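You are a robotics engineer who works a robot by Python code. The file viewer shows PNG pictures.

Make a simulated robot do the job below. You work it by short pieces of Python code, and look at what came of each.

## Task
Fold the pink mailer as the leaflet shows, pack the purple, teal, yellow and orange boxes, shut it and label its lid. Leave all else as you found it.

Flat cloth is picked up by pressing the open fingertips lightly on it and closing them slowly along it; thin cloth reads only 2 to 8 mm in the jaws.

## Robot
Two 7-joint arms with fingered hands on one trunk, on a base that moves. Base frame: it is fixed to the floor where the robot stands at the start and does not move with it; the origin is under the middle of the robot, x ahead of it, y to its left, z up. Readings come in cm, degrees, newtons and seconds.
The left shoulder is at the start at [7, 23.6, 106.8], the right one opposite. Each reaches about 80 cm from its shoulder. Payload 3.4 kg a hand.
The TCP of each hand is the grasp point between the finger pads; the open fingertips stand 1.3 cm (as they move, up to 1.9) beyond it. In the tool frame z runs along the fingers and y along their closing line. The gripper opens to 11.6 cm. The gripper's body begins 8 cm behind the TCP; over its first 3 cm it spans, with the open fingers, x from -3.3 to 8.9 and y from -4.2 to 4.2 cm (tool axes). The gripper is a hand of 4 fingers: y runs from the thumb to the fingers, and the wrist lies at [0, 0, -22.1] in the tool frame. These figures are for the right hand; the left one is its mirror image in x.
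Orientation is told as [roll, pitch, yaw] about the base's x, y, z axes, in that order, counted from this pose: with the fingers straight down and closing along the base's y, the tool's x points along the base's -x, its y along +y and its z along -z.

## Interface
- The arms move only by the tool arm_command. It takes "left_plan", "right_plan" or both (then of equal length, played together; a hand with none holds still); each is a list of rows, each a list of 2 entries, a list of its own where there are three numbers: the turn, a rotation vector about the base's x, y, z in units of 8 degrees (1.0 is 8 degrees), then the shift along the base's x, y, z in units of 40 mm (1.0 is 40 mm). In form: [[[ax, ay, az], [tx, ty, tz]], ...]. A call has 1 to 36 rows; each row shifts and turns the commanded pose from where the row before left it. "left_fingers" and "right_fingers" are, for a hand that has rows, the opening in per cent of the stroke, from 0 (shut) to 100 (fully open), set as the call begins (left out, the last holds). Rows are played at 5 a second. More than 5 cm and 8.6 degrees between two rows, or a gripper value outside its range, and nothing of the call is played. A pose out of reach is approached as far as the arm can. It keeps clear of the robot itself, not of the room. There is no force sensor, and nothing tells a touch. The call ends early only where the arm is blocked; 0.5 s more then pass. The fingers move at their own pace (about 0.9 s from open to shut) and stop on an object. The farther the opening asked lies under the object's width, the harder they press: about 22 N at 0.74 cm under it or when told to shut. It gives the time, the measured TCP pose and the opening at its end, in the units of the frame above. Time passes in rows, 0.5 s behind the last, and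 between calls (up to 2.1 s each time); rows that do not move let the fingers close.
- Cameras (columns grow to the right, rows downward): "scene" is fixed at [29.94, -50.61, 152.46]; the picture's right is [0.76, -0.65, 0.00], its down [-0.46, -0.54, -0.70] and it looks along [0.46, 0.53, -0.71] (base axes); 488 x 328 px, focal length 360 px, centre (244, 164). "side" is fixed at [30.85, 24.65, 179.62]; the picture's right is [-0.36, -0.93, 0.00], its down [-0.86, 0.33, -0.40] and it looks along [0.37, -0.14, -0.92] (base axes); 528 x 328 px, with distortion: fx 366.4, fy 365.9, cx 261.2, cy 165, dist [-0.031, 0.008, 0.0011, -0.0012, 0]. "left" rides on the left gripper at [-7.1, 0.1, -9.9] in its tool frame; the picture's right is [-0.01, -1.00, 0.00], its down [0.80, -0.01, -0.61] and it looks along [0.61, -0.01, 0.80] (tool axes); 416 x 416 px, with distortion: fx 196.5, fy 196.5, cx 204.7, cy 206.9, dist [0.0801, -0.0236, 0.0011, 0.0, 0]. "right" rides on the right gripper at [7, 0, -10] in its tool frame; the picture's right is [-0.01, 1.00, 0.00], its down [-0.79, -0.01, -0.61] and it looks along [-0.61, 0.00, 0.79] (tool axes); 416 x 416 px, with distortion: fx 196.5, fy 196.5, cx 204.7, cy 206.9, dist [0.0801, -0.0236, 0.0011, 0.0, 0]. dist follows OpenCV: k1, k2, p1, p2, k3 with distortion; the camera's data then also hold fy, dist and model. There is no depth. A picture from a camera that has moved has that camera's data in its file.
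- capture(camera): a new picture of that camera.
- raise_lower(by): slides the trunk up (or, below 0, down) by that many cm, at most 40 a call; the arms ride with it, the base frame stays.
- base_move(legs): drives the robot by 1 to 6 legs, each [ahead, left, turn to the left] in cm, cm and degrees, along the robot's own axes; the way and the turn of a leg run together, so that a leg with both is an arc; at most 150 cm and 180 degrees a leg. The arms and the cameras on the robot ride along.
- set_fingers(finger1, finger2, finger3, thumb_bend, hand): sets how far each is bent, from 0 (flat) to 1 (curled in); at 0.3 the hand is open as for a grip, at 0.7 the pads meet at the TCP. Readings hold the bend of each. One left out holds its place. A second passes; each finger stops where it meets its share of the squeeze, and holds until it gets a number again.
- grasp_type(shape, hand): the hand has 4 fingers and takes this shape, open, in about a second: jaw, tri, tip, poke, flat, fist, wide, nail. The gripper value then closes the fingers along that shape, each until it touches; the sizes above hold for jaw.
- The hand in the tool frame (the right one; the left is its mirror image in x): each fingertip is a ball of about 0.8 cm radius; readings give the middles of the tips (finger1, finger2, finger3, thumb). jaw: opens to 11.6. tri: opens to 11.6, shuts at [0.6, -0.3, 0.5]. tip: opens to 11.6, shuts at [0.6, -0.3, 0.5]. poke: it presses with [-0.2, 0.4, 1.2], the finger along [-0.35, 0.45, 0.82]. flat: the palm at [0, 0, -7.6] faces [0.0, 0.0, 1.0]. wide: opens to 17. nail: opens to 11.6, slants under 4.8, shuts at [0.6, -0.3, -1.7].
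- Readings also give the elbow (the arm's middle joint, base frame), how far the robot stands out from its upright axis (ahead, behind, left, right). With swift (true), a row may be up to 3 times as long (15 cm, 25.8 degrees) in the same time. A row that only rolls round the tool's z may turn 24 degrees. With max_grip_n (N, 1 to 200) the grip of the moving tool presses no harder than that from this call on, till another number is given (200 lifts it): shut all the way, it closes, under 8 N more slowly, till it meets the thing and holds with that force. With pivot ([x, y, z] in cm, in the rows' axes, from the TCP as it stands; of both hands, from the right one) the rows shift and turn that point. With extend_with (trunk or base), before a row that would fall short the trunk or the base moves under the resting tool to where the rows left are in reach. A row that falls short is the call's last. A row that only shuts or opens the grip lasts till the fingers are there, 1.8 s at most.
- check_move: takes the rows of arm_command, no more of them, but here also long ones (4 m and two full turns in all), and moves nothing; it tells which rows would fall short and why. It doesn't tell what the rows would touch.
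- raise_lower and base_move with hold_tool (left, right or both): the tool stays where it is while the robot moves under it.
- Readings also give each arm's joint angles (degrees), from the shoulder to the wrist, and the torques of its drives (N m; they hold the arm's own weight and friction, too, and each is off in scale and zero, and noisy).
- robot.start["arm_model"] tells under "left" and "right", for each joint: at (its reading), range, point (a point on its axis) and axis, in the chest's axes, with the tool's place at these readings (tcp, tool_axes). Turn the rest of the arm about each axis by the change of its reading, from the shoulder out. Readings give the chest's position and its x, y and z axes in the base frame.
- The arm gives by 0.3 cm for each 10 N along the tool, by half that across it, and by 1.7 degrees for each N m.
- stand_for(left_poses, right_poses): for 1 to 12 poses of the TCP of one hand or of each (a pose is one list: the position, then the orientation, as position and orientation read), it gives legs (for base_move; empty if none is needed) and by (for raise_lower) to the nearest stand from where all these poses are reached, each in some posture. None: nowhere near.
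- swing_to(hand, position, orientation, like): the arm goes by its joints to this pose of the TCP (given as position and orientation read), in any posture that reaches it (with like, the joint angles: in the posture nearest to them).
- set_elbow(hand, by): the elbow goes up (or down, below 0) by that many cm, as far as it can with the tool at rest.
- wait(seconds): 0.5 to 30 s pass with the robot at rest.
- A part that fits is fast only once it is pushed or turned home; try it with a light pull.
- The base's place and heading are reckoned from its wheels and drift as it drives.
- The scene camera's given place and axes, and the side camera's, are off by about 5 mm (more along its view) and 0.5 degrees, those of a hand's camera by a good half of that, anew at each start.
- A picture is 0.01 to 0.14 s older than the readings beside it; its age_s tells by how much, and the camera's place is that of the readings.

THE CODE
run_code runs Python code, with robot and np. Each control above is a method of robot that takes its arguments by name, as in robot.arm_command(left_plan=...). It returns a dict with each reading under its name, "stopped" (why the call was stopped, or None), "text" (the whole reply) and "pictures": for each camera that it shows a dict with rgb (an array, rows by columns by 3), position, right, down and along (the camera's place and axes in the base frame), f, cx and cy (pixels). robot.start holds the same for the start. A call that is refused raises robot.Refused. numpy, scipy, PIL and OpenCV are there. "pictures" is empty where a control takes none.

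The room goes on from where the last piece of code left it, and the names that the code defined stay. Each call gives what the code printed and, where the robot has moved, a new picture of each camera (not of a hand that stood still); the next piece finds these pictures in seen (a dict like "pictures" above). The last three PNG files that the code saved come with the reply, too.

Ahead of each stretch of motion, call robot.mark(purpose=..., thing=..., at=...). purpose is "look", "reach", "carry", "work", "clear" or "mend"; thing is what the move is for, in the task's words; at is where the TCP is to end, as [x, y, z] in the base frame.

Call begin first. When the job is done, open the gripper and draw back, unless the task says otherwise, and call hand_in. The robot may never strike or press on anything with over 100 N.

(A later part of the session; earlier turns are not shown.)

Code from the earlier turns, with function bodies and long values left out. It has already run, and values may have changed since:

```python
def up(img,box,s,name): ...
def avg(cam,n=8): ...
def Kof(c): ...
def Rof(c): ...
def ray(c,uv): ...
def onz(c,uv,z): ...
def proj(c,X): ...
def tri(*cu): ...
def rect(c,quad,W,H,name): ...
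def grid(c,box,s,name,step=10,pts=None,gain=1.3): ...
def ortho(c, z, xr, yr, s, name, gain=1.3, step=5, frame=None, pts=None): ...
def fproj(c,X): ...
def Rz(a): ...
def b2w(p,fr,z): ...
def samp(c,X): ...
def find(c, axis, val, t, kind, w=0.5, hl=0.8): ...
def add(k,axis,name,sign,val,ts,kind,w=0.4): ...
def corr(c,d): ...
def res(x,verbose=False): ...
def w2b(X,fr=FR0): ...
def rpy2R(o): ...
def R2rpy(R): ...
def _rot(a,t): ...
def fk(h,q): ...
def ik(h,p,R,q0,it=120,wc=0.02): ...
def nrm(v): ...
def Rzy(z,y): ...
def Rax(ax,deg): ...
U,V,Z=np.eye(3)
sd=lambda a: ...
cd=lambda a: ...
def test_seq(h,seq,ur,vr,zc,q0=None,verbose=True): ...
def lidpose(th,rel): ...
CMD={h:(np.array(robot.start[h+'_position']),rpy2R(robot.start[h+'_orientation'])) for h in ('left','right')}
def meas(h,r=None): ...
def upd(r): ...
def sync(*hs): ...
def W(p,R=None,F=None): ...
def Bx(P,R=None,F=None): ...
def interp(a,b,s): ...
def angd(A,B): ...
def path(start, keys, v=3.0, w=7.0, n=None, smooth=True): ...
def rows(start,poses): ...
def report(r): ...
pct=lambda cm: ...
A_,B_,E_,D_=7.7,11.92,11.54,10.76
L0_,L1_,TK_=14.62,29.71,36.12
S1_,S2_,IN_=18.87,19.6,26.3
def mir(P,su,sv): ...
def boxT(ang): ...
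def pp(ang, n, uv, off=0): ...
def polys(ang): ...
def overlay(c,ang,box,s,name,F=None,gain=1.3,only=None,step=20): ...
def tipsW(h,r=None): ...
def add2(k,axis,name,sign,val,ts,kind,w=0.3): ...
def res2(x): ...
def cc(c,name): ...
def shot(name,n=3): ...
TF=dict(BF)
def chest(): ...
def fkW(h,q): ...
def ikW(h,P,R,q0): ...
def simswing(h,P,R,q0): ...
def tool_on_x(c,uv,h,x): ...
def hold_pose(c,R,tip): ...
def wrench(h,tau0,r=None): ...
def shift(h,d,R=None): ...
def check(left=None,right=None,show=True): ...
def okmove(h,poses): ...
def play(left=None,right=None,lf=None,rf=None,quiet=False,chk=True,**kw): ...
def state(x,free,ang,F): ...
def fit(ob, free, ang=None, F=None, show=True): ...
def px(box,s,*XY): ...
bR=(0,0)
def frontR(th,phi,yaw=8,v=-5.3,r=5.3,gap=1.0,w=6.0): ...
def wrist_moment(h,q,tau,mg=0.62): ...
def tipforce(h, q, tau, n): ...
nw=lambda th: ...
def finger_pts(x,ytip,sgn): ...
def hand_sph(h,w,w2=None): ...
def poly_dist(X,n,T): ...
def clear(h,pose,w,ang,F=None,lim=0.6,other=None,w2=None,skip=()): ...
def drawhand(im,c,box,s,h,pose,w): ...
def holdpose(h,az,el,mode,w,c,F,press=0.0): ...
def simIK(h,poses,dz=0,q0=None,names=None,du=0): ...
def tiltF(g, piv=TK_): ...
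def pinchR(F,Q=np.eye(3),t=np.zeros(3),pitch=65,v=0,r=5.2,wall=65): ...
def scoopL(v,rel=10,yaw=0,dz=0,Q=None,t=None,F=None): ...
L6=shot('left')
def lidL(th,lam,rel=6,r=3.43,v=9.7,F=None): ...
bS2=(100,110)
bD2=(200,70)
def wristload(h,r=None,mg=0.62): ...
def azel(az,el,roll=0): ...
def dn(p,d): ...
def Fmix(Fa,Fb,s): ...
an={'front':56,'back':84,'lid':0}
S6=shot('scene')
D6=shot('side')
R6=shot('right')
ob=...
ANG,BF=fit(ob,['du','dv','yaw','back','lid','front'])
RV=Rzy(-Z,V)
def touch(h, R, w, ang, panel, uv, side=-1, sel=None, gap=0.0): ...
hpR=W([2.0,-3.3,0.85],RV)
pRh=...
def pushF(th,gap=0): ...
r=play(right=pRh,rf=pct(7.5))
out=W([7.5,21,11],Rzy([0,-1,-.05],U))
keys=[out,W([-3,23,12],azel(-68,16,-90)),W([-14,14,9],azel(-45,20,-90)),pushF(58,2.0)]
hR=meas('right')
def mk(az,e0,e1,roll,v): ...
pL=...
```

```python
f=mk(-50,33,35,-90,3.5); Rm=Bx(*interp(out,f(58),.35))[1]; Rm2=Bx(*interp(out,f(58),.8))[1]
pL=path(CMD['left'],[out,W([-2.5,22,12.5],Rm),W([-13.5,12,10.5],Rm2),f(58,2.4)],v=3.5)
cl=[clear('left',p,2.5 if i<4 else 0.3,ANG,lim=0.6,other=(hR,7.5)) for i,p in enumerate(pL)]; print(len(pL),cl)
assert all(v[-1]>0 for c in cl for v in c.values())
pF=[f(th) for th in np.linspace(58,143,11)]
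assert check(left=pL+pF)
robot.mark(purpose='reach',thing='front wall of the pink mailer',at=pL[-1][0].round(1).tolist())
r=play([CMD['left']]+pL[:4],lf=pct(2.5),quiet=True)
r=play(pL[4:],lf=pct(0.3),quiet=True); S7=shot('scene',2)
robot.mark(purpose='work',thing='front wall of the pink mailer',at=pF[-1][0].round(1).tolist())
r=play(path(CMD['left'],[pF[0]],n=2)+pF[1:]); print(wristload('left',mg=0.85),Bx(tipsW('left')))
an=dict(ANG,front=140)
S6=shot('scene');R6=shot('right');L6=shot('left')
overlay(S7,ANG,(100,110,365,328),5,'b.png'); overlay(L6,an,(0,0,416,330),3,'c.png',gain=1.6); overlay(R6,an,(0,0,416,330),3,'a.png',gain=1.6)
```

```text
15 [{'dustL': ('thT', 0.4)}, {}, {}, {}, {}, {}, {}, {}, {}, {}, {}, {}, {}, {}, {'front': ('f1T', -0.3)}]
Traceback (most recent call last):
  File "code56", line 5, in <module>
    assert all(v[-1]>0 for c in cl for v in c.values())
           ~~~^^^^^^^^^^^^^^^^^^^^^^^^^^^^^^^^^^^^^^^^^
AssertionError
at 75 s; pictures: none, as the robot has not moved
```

```python
def off(p,d): return (p[0]+Rz(BF['a'])@np.array(d,float),p[1])
pL=path(CMD['left'],[out,W([-2.5,22,12.5],Rm),W([-13.5,12,10.5],Rm2),off(f(58),[-2.6,0,0.5])],v=3.5)
cl=[clear('left',p,2.5 if i<4 else 0.3,ANG,lim=0.6,other=(hR,7.5)) for i,p in enumerate(pL)]; print(len(pL),cl)
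assert all(v[-1]>0 for c in cl for v in c.values())
pF=[f(th) for th in np.linspace(58,143,11)]
assert check(left=pL+pF)
robot.mark(purpose='reach',thing='front wall of the pink mailer',at=pL[-1][0].round(1).tolist())
r=play([CMD['left']]+pL[:4],lf=pct(2.5),quiet=True)
r=play(pL[4:],lf=pct(0.3),quiet=True); S7=shot('scene',2)
robot.mark(purpose='work',thing='front wall of the pink mailer',at=pF[-1][0].round(1).tolist())
r=play(path(CMD['left'],[pF[0]],n=2)+pF[1:]); print(wristload('left',mg=0.85),Bx(tipsW('left')))
an=dict(ANG,front=140)
S6=shot('scene');R6=shot('right');L6=shot('left')
overlay(S7,ANG,(100,110,365,328),5,'b.png'); overlay(L6,an,(0,0,416,330),3,'c.png',gain=1.6); overlay(R6,an,(0,0,416,330),3,'a.png',gain=1.6)
```

```text
14 [{'dustL': ('thT', 0.4)}, {}, {}, {}, {}, {}, {}, {}, {}, {}, {}, {}, {}, {}]
every row is in reach
t 84.2 stopped None
left box [-4.49  2.76  6.38] z [ 0.52 -0.63 -0.57] y [ 0.77  0.64 -0.01] err [-0.55 -0.22  0.14] 0.5 open 0.27 q [-41.  -1. -16. 127.  31. -47.  36.] elb [-45.  24.  24.] tau [0.67, -4.13, -0.54, 5.9, -0.07, 1.74, -0.04]
right box [ 2.28 -3.06  1.59] z [ 0. -0. -1.] y [ 0.01  1.   -0.  ] err [0.28 0.24 0.74] 0.5 open 7.52 q [ 58.  22. -93.  92.  59. -78. -17.] elb [ -9. -30.  32.] tau [6.2, 2.72, -0.34, 0.21, 0.08, -0.14, -0.04]
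('lateral force on hand', array([-5.4, -3.6, -1. ]), 'roll moment', array([-0.02,  0.03,  0.02])) [[-2.86  2.17  7.64]
 [-4.59  3.81  4.65]
 [-5.57  2.72  4.59]
 [-4.26  1.09  7.57]]
at 84 s; pictures: scene, left, side, b.png, c.png, a.png
```

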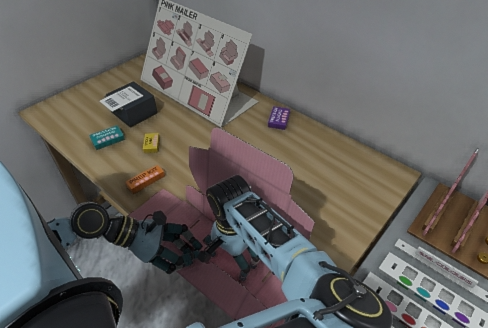

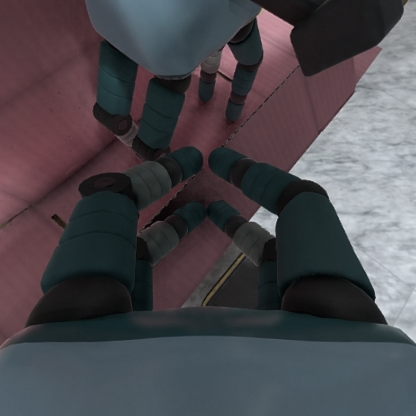

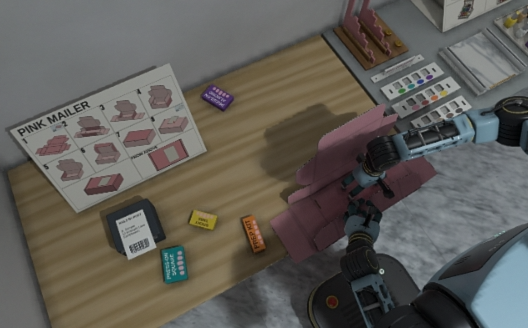

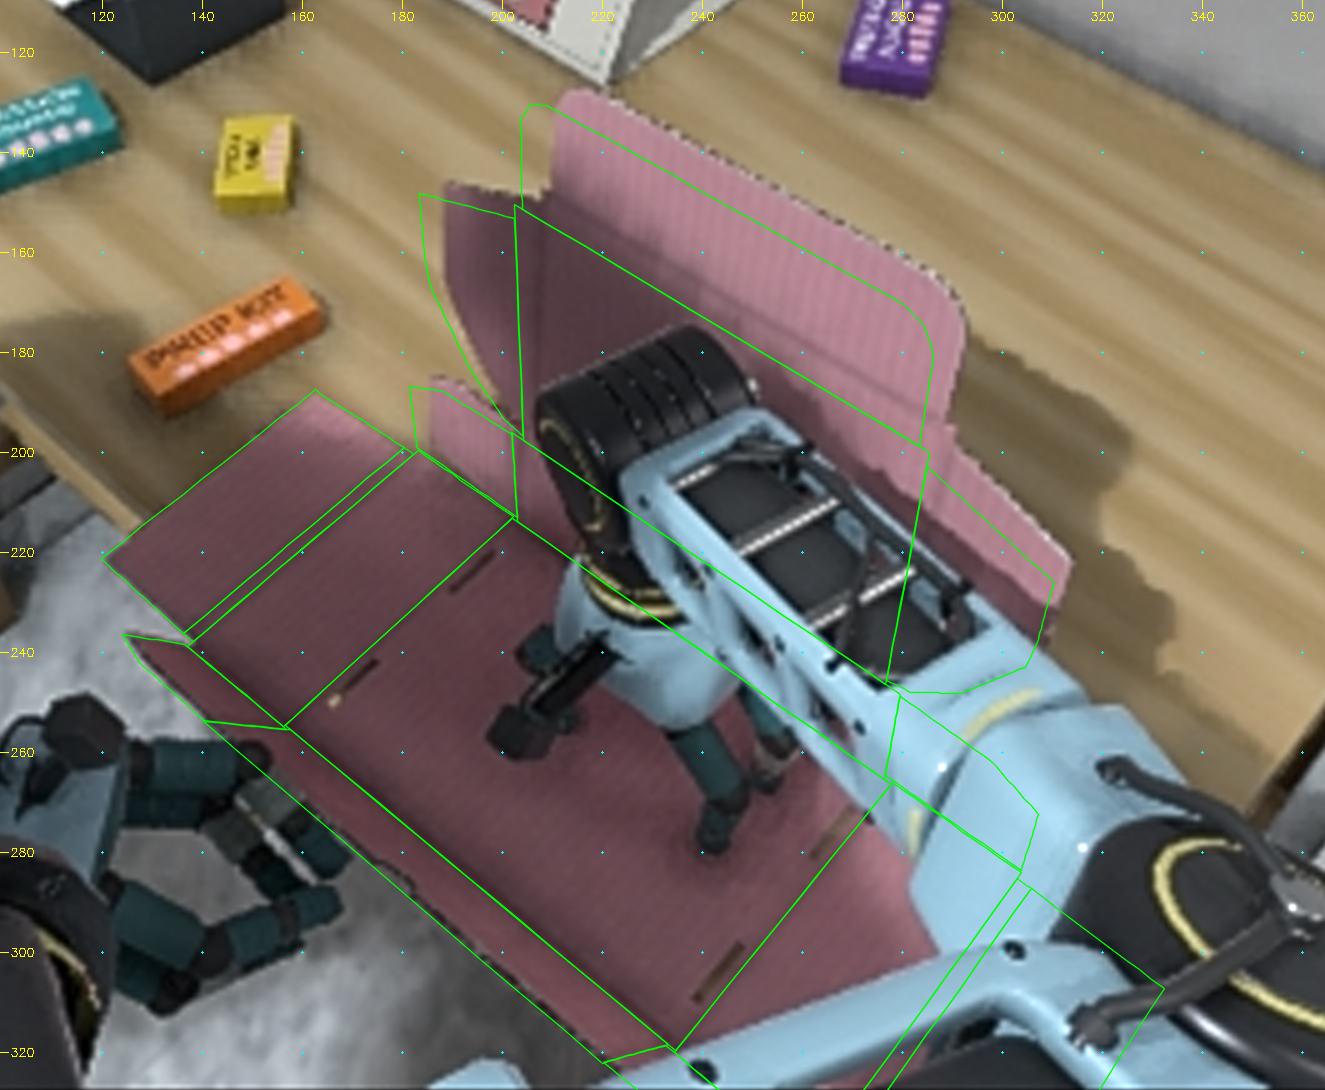

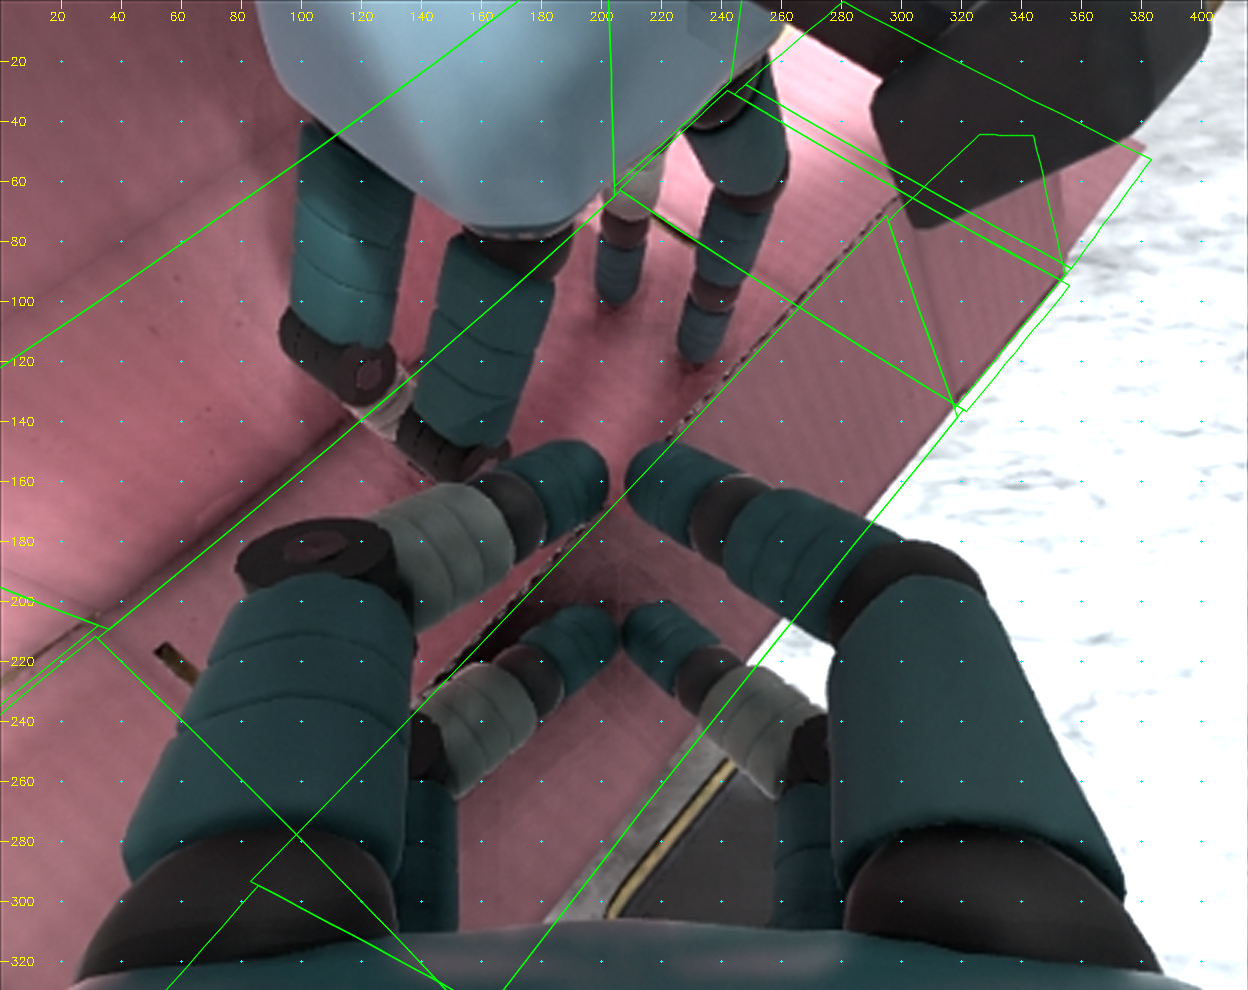

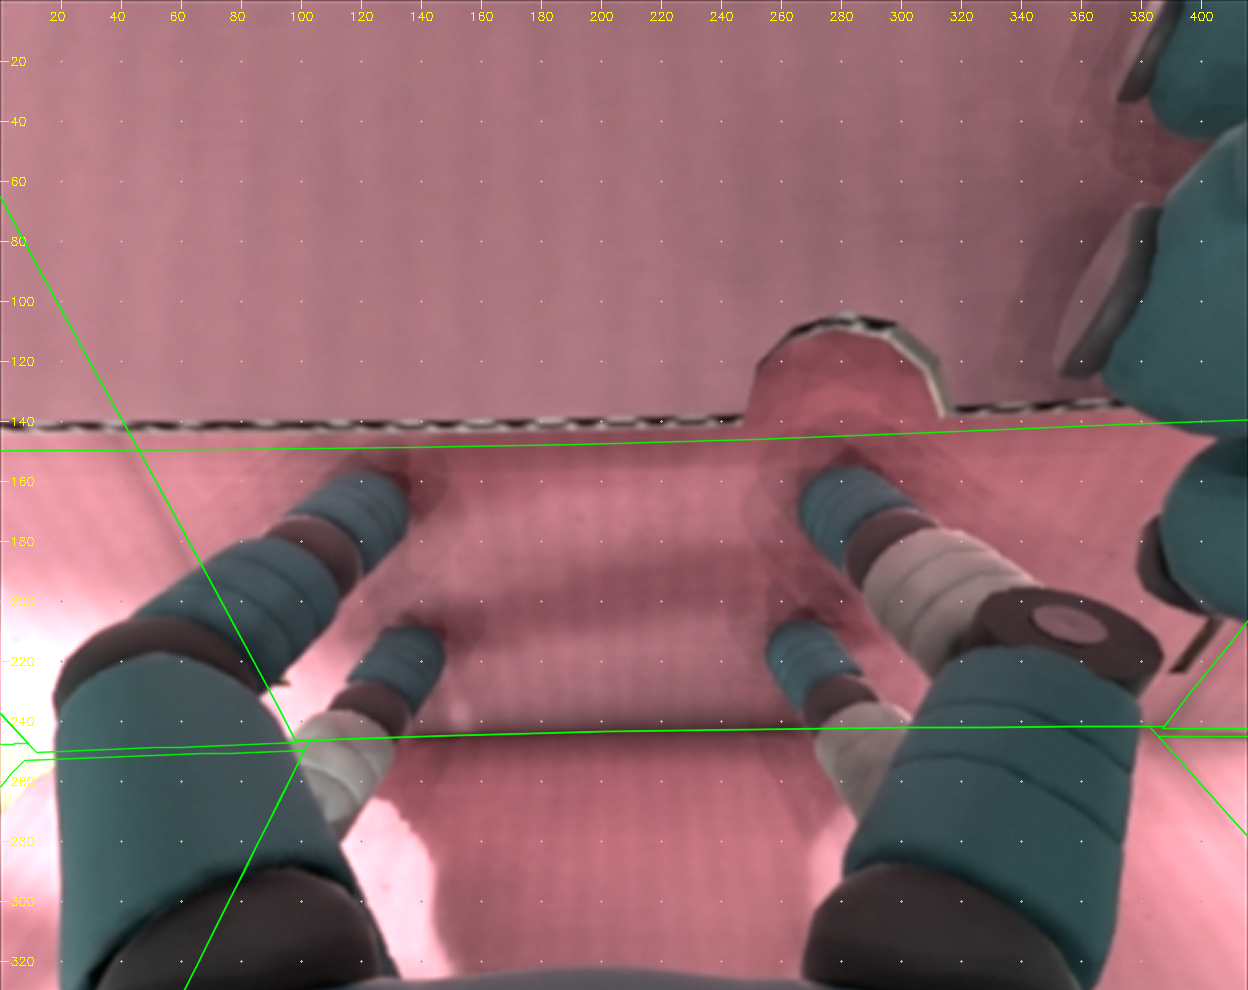

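```python
r=play(path(CMD['left'],[f(150)],n=2),quiet=True); print(wristload('left',mg=0.85))
r=robot.wait(seconds=3); upd(r); print(wristload('left',mg=0.85)); R7=shot('right',2)
pB=[f(th) for th in np.linspace(150,92,6)[1:]]; pB+=path(pB[-1],[off(f(85),[-3.2,3,1.5])],v=2.0)
robot.mark(purpose='clear',thing='front wall of the pink mailer',at=pB[-1][0].round(1).tolist())
r=play(pB)
an=dict(ANG,front=82,back=81,lid=0)
S6=shot('scene');R6=shot('right');L6=shot('left')
overlay(S6,an,(100,110,365,328),5,'b.png'); overlay(L6,an,(0,0,416,330),3,'c.png',gain=1.6); overlay(R7,dict(an,front=143),(0,0,416,330),3,'a.png',gain=1.6)
```

```text
('lateral force on hand', array([-4.3, -8.1,  5. ]), 'roll moment', array([ 0., -0., -0.]))
('lateral force on hand', array([-10.9, -12.5,   3.8]), 'roll moment', array([-0.06,  0.07,  0.06]))
t 90.6 stopped None
left box [-12.91   5.3    8.75] z [ 0.54 -0.64 -0.55] y [ 0.77  0.64 -0.  ] err [-0.31 -0.1   0.19] 0.1 open 0.27 q [-62.  10. -16. 139.  37. -34.  31.] elb [-52.  30.  31.] tau [-2.84, -0.59, -1.92, 5.64, 0.48, 0.54, 0.11]
right box [ 2.31 -3.07  1.6 ] z [ 0.01  0.   -1.  ] y [0. 1. 0.] err [0.31 0.23 0.75] 0.5 open 7.59 q [ 58.  22. -93.  92.  59. -77. -17.] elb [ -9. -30.  31.] tau [5.85, 2.22, 0.21, 0.31, 0.18, 0.03, 0.0]
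at 91 s; pictures: scene, left, side, b.png, c.png, a.png
```

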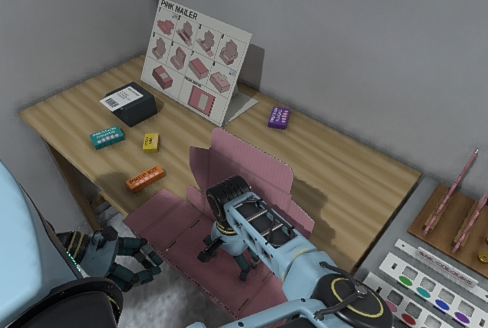

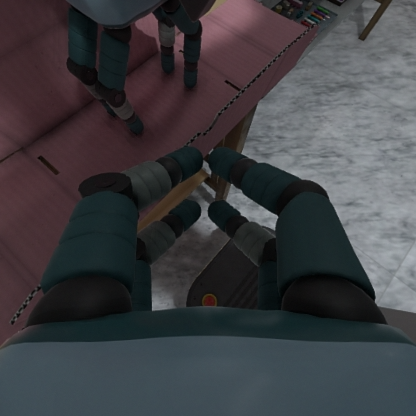

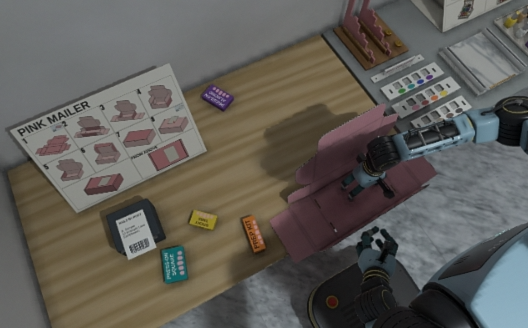

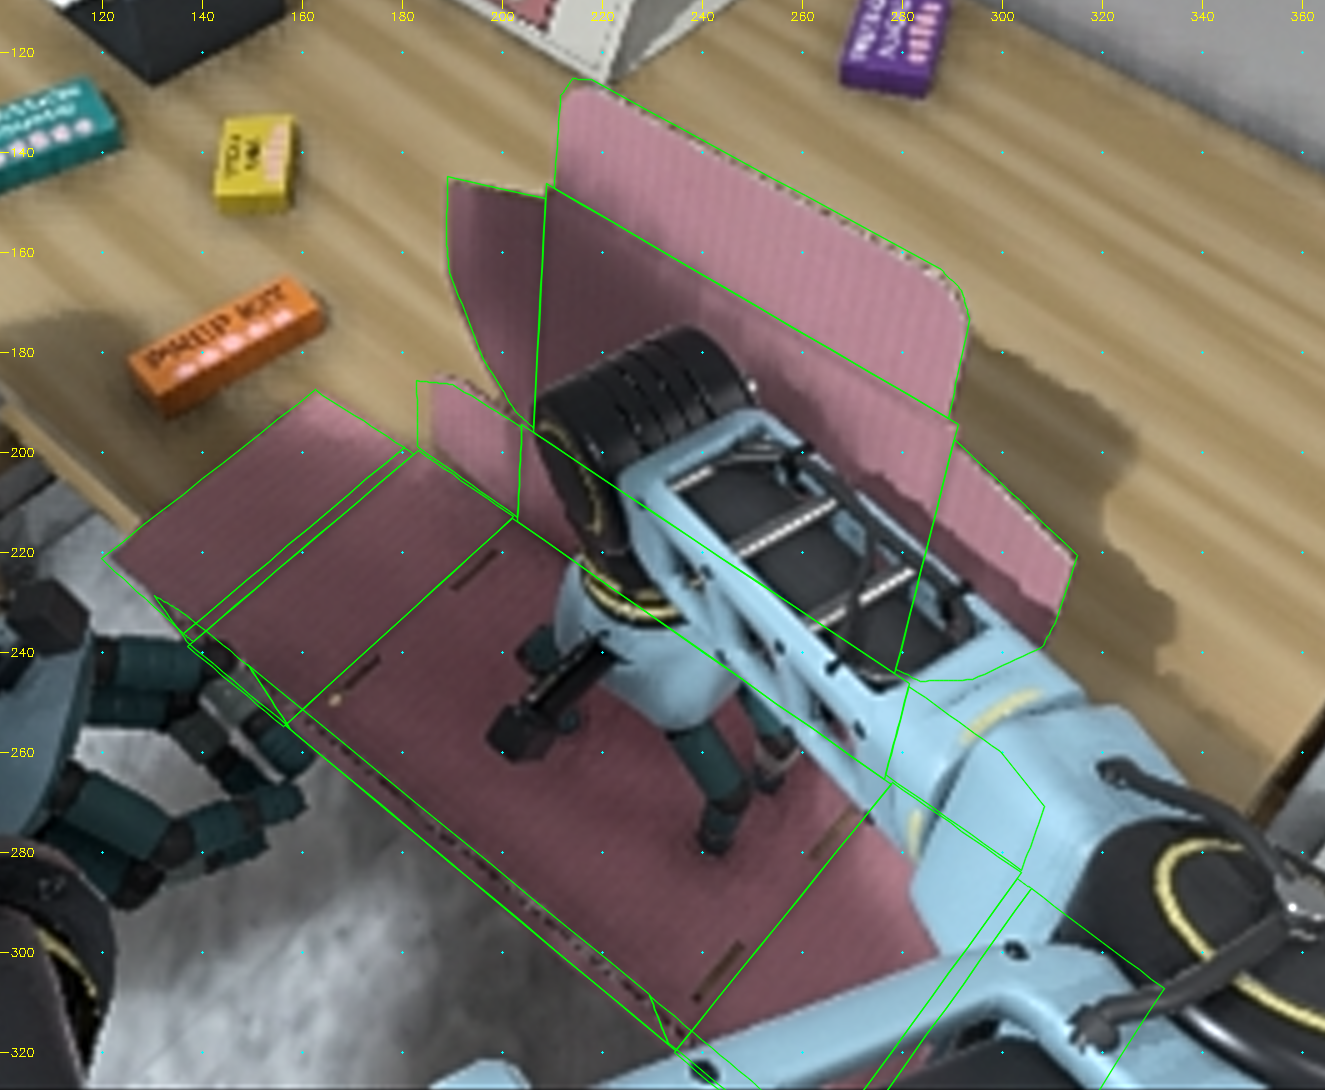

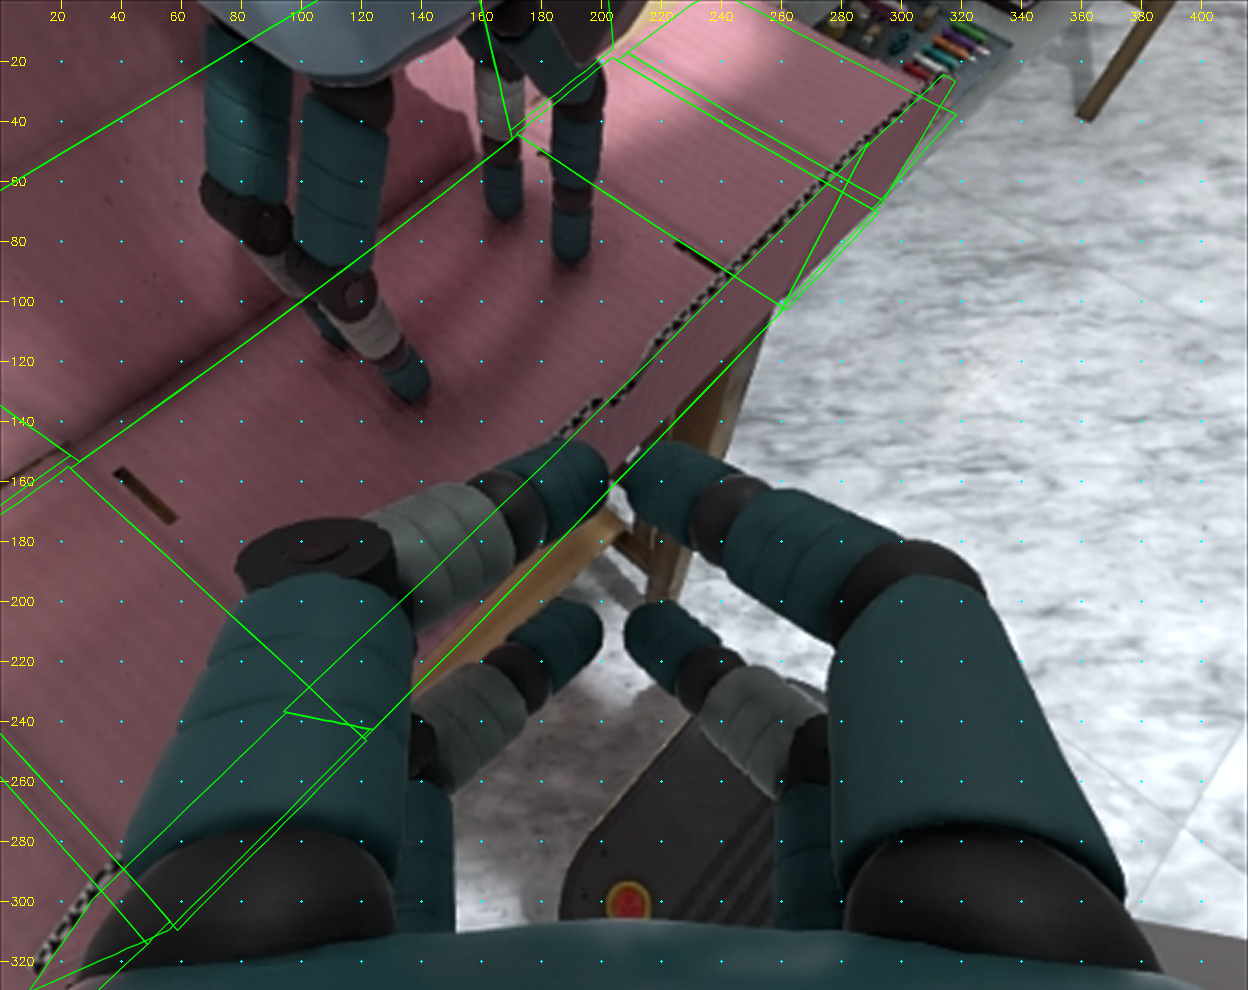

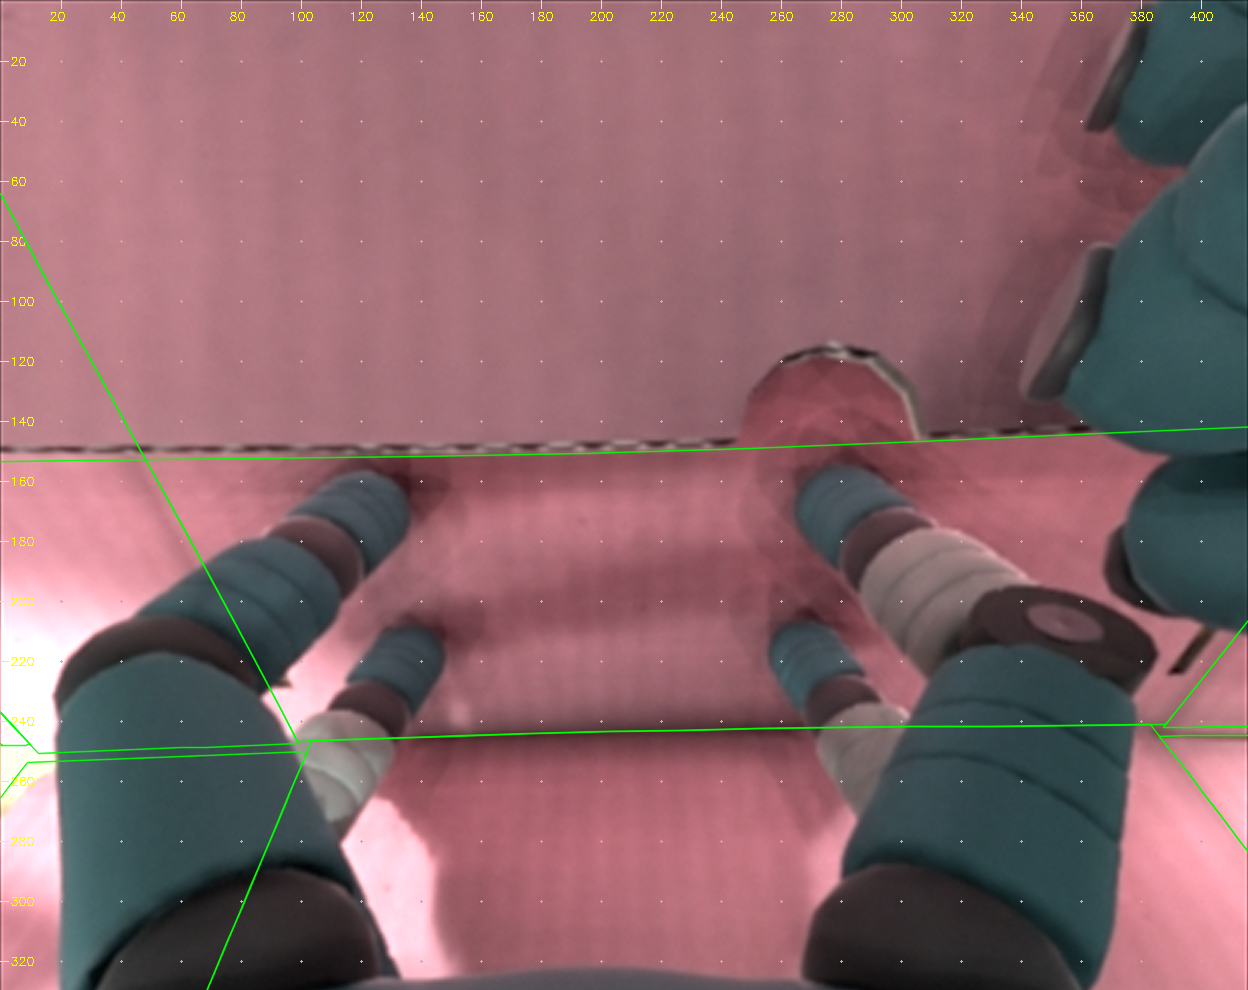

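```python
ANG={'front':82,'back':80,'lid':0,'earBL':-7,'earBR':-7}
def touch2(h,R,w,ang,panel,uv,sel,side=-1,gap=0.0):
    S,N=hand_sph(h,w); X=S[:,:3]@R.T; T=boxT(ang); Rp,t=T[panel]; n=Rp[:,2]*side
    cen=X[np.isin(N,sel)].mean(0); P=Rp@np.array([uv[0],uv[1],0])+t-cen+n*6
    for k in range(160):
        if (poly_dist(X+P,panel,T)-S[:,3]).min()<=gap+0.02: break
        P=P-n*0.05
    d=poly_dist(X+P,panel,T)-S[:,3]; i=d.argmin(); q=(X[i]+P-t)@Rp
    return W(P,R),(str(N[i]),q[:2].round(1).tolist())
def earpose(h,fb,beta,gap=0.0,ang=None):
    s=1 if h=='left' else -1; nm='ear'+fb+('L' if s>0 else 'R'); ang=dict(ang or ANG); ang[nm]=beta
    if fb=='F': az=np.interp(beta,[0,90,145],[-52,-85,-100]); el=np.interp(beta,[0,145],[38,45]); su=-1
    else: az=np.interp(beta,[-7,30,90,145],[-102,-98,-88,-78]); el=np.interp(beta,[-7,60,145],[30,38,45]); su=1
    R=azel(az*s,el,-90*s)
    lever=np.interp(beta,[0,60,145],[5.6,5.2,5.0]); hgt=np.interp(beta,[0,145],[3.4,3.5])
    sel=(['f1T','f2T'] if (fb=='F')==(s>0) else ['f3T','thT'])
    p,info=touch2(h,R,0.3,ang,nm,(su*(A_+hgt),s*(E_+lever)),sel,gap=gap); return p,info,ang
for fb in 'FB':
    for b in(0 if fb=='F' else -7,20,45,70,90,115,142):
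        an0=dict(ANG) if fb=='F' else dict(ANG,earFL=75)
        p,info,an=earpose('left',fb,b,ang=an0); c=clear('left',p,0.3,an,lim=0.6,other=(meas('right'),7.5)); c.pop('ear'+fb+'L',None); print(fb,b,Bx(p[0]),info,c)
```

```text
F 0 [-11.24  16.87   3.38] ('f1d', [-13.5, 18.0]) {}
F 20 [-9.2  17.21  3.69] ('f1T', [-12.5, 16.3]) {}
F 45 [-7.   16.82  4.03] ('f1n', [-11.8, 16.3]) {}
F 70 [-5.13 15.59  4.32] ('f1n', [-11.8, 16.7]) {}
F 90 [-4.08 14.23  4.48] ('thn', [-12.2, 14.9]) {}
F 115 [-3.38 12.37  4.6 ] ('thn', [-12.2, 15.6]) {}
F 142 [-3.67  9.94  4.57] ('thn', [-12.2, 16.5]) {}
B -7 [12.82 16.97  2.98] ('thd', [13.7, 18.5]) {'table': ('f2T', 0.4)}
B 20 [ 9.49 17.69  3.6 ] ('thd', [13.4, 18.1]) {}
B 45 [ 6.95 16.98  4.09] ('thT', [12.6, 16.3]) {}
B 70 [ 5.19 15.7   4.43] ('thn', [12.0, 16.4]) {}
B 90 [ 4.19 14.15  4.62] ('thn', [12.0, 16.9]) {}
B 115 [ 3.56 12.32  4.76] ('f1n', [12.3, 15.5]) {}
B 142 [3.8  9.98 4.74] ('f1n', [12.3, 16.4]) {'earFL': ('f3p', -0.5)}
at 91 s; pictures: none, as the robot has not moved
```

```python
def earpose(h,fb,beta,gap=0.0,ang=None):
    s=1 if h=='left' else -1; nm='ear'+fb+('L' if s>0 else 'R'); ang=dict(ang or ANG); ang[nm]=beta
    if fb=='F': az=np.interp(beta,[0,90,145],[-55,-85,-97]); el=np.interp(beta,[0,145],[38,45]); su=-1
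    else: az=np.interp(beta,[-7,90,145],[-90,-90,-84]); el=np.interp(beta,[-7,60,145],[32,38,45]); su=1
    R=azel(az*s,el,-90*s); lever=np.interp(beta,[0,60,145],[5.7,5.4,5.3])
    sel=(['f1T','f2T'] if fb=='F' else ['f3T','thT'])
    p,info=touch2(h,R,0.3,ang,nm,(su*(A_+3.5),s*(E_+lever)),sel,gap=gap); return p,info,ang
def sweep(h,fb,b0,b1,n,ang=None,gap=0): return [earpose(h,fb,b,gap,ang)[0] for b in np.linspace(b0,b1,n)]
def chkpath(h,ps,w,ang,other=None,lim=0.3,skip=()):
    for i,p in enumerate(ps):
        c=clear(h,p,w,ang,lim=lim,other=other,skip=skip)
        if c: print('  row',i,Bx(p[0]),c)
st=earpose('left','F',0,gap=1.0)[0]
p0=path(CMD['left'],[W([-14,12,6.5],Bx(*interp(CMD['left'],st,.5))[1]),st],v=2.6); chkpath('left',p0,0.3,ANG,(meas('right'),7.5))
p1=sweep('left','F',4,143,13); p2=sweep('left','F',143,70,5)[1:]; p2+=path(p2[-1],[off(p2[-1],[1.5,4.5,1.2])],v=2.4)
assert check(left=p0+p1+p2)
robot.mark(purpose='reach',thing='front left ear of the pink mailer',at=st[0].round(1).tolist())
r=play(p0,quiet=True)
robot.mark(purpose='work',thing='front left ear of the pink mailer',at=p1[-1][0].round(1).tolist())
r=play(p1); print(wristload('left',mg=0.85)); L7=shot('left',2);D7=shot('side',2)
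overlay(L7,dict(ANG,earFL=140),(0,0,416,330),3,'a.png',gain=1.6);overlay(D7,dict(ANG,earFL=140),(240,150,400,280),7,'b.png',gain=1.6)
```

```text
every row is in reach
t 95.8 stopped None
left box [-3.66  9.37  4.49] z [-0.08 -0.7  -0.71] y [ 0.99 -0.11 -0.  ] err [-0.15 -0.23 -0.11] 0.1 open 0.19 q [ -2.  40. -28. 111.  75. -67.  21.] elb [-27.  42.  24.] tau [4.39, 4.21, 2.53, 4.96, 0.69, 0.2, 0.15]
right box [ 2.32 -3.11  1.59] z [ 0.  0. -1.] y [0. 1. 0.] err [0.32 0.19 0.74] 0.3 open 7.54 q [ 58.  22. -92.  92.  59. -77. -17.] elb [ -9. -30.  32.] tau [6.7, 0.87, 0.8, 0.05, -0.13, 0.41, 0.02]
('lateral force on hand', array([ 0.3,  0.3, -0.3]), 'roll moment', array([-0.01, -0.11, -0.11]))
at 96 s; pictures: scene, left, side, a.png, b.png
```

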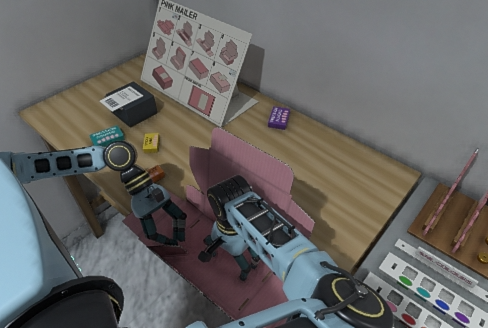

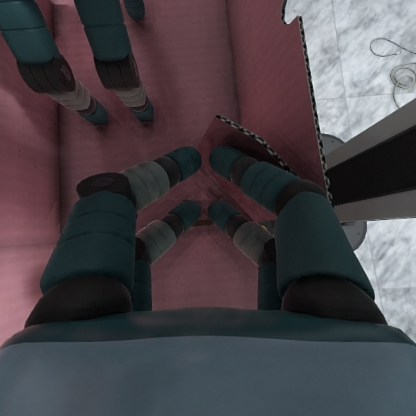

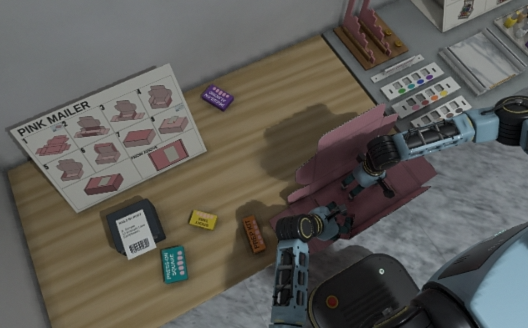

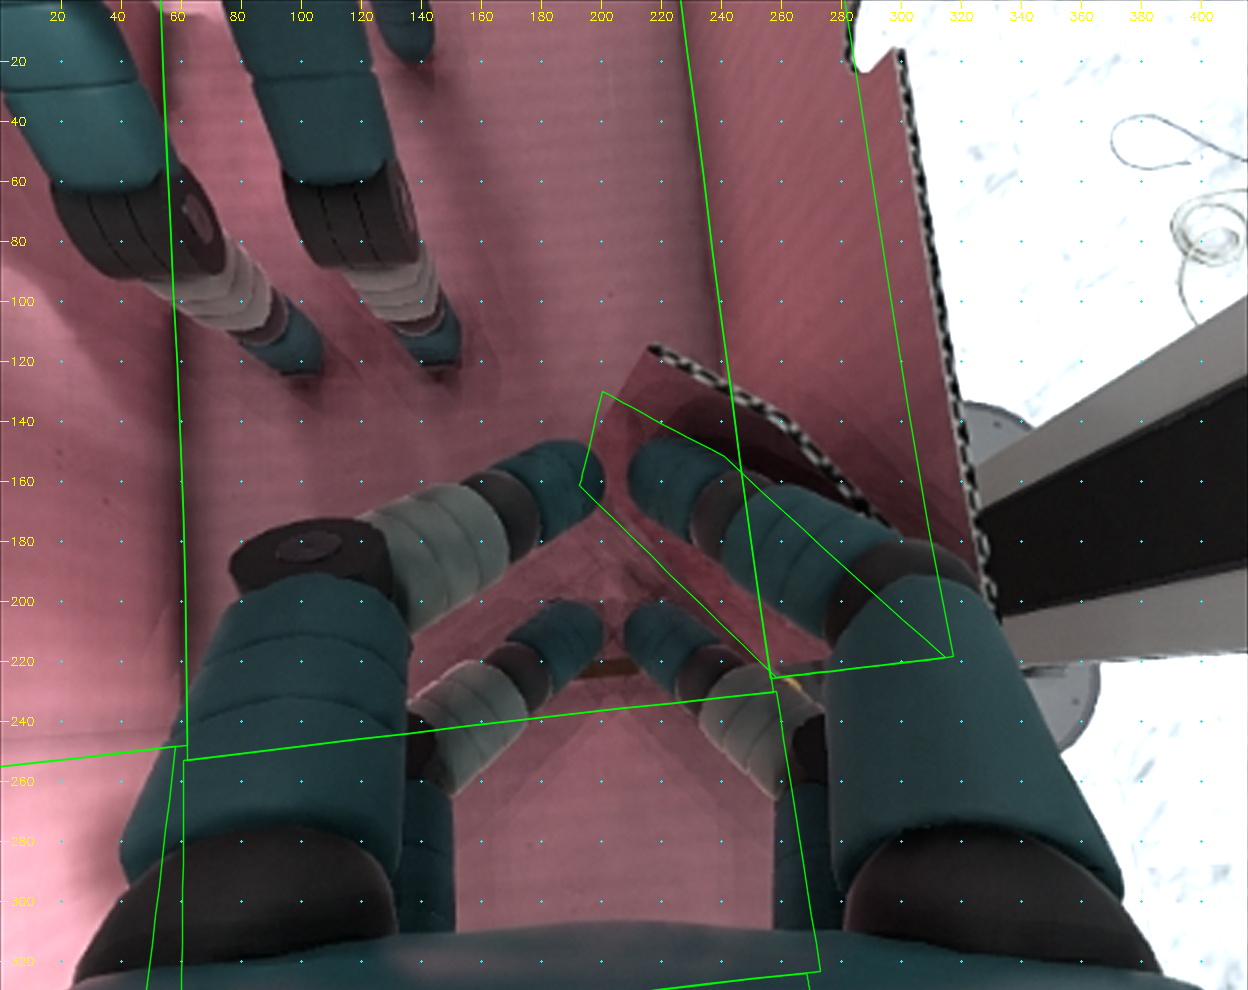

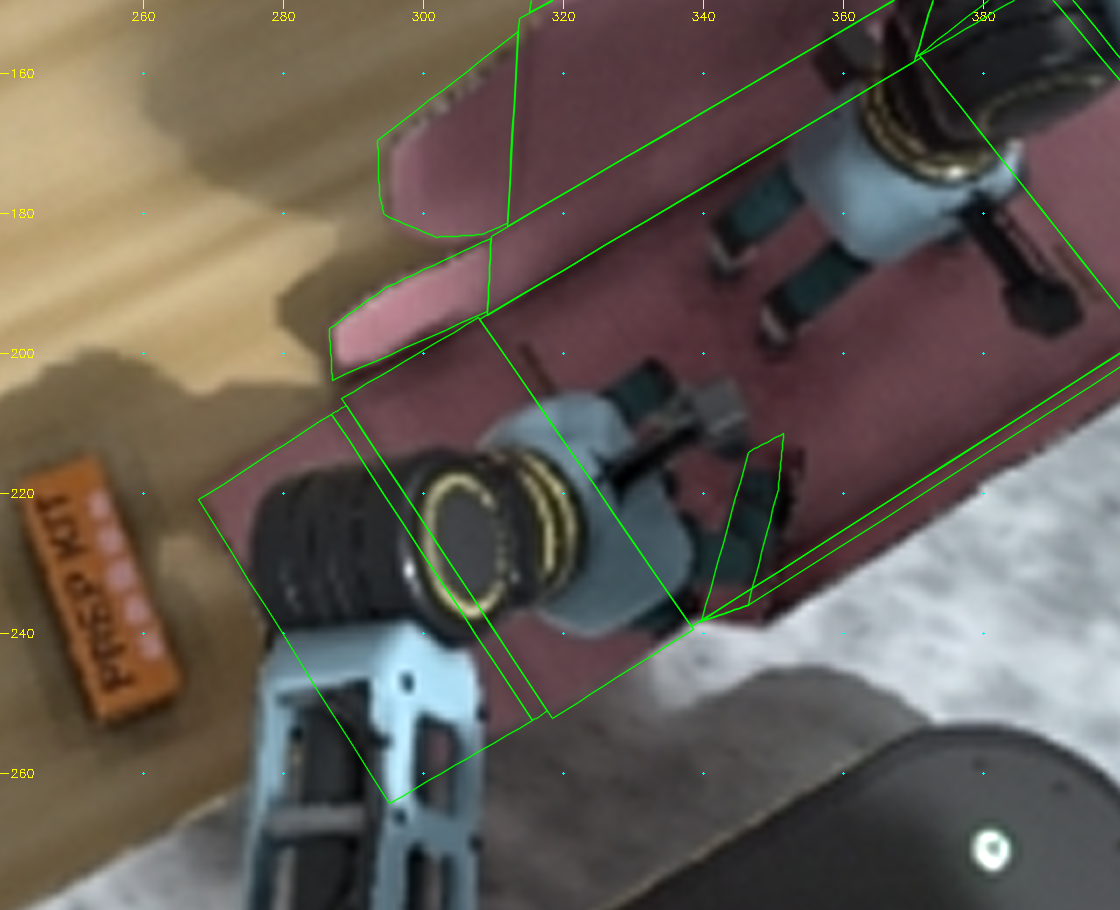

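```python
an0=dict(ANG,earFL=78)
st=earpose('left','B',-7,gap=0.9,ang=an0)[0]; Rb=Bx(*st)[1]
p2=sweep('left','F',143,70,5)[1:]
p3=path(p2[-1],[W([-2.5,19.5,5.2],azel(-84,38,-90)),W([5,23,4.8],azel(-88,34,-90)),W([11.5,22.3,4],Rb),W(Bx(st[0])+[0.1,1.6,0.3],Rb),off(st,[0,0,.3])],v=2.8)
chkpath('left',p3,0.3,an0,(meas('right'),7.5))
p4=sweep('left','B',0,143,13,ang=an0)
assert check(left=p2+p3+p4)
robot.mark(purpose='reach',thing='back left ear of the pink mailer',at=st[0].round(1).tolist())
r=play(p2+p3[:4],quiet=True); L7=shot('left',2)
r=play(p3[4:],quiet=True)
robot.mark(purpose='work',thing='back left ear of the pink mailer',at=p4[-1][0].round(1).tolist())
r=play(p4); L8=shot('left',2);D7=shot('side',2)
overlay(L7,an0,(0,0,416,330),3,'c.png',gain=1.6)
overlay(L8,dict(an0,earBL=143),(0,0,416,330),3,'a.png',gain=1.6);overlay(D7,dict(an0,earBL=143),(240,130,400,280),7,'b.png',gain=1.6)
```

```text
every row is in reach
t 103.0 stopped None
left box [3.49 9.58 4.62] z [ 0.07 -0.71 -0.7 ] y [0.99 0.1  0.  ] err [-0.23  0.02 -0.15] 0.2 open 0.31 q [  5.  38. -29. 104.  73. -62.  29.] elb [-24.  41.  24.] tau [6.11, 3.82, 2.76, 5.17, 0.65, 0.55, 0.15]
right box [ 2.26 -2.93  1.41] z [-0.  0. -1.] y [0. 1. 0.] err [0.26 0.37 0.56] 0.4 open 6.94 q [ 58.  22. -92.  92.  59. -77. -17.] elb [ -9. -30.  31.] tau [6.77, 1.71, 0.06, -0.09, -0.15, 0.04, 0.02]
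at 103 s; pictures: scene, right, left, side, c.png, a.png, b.png
```

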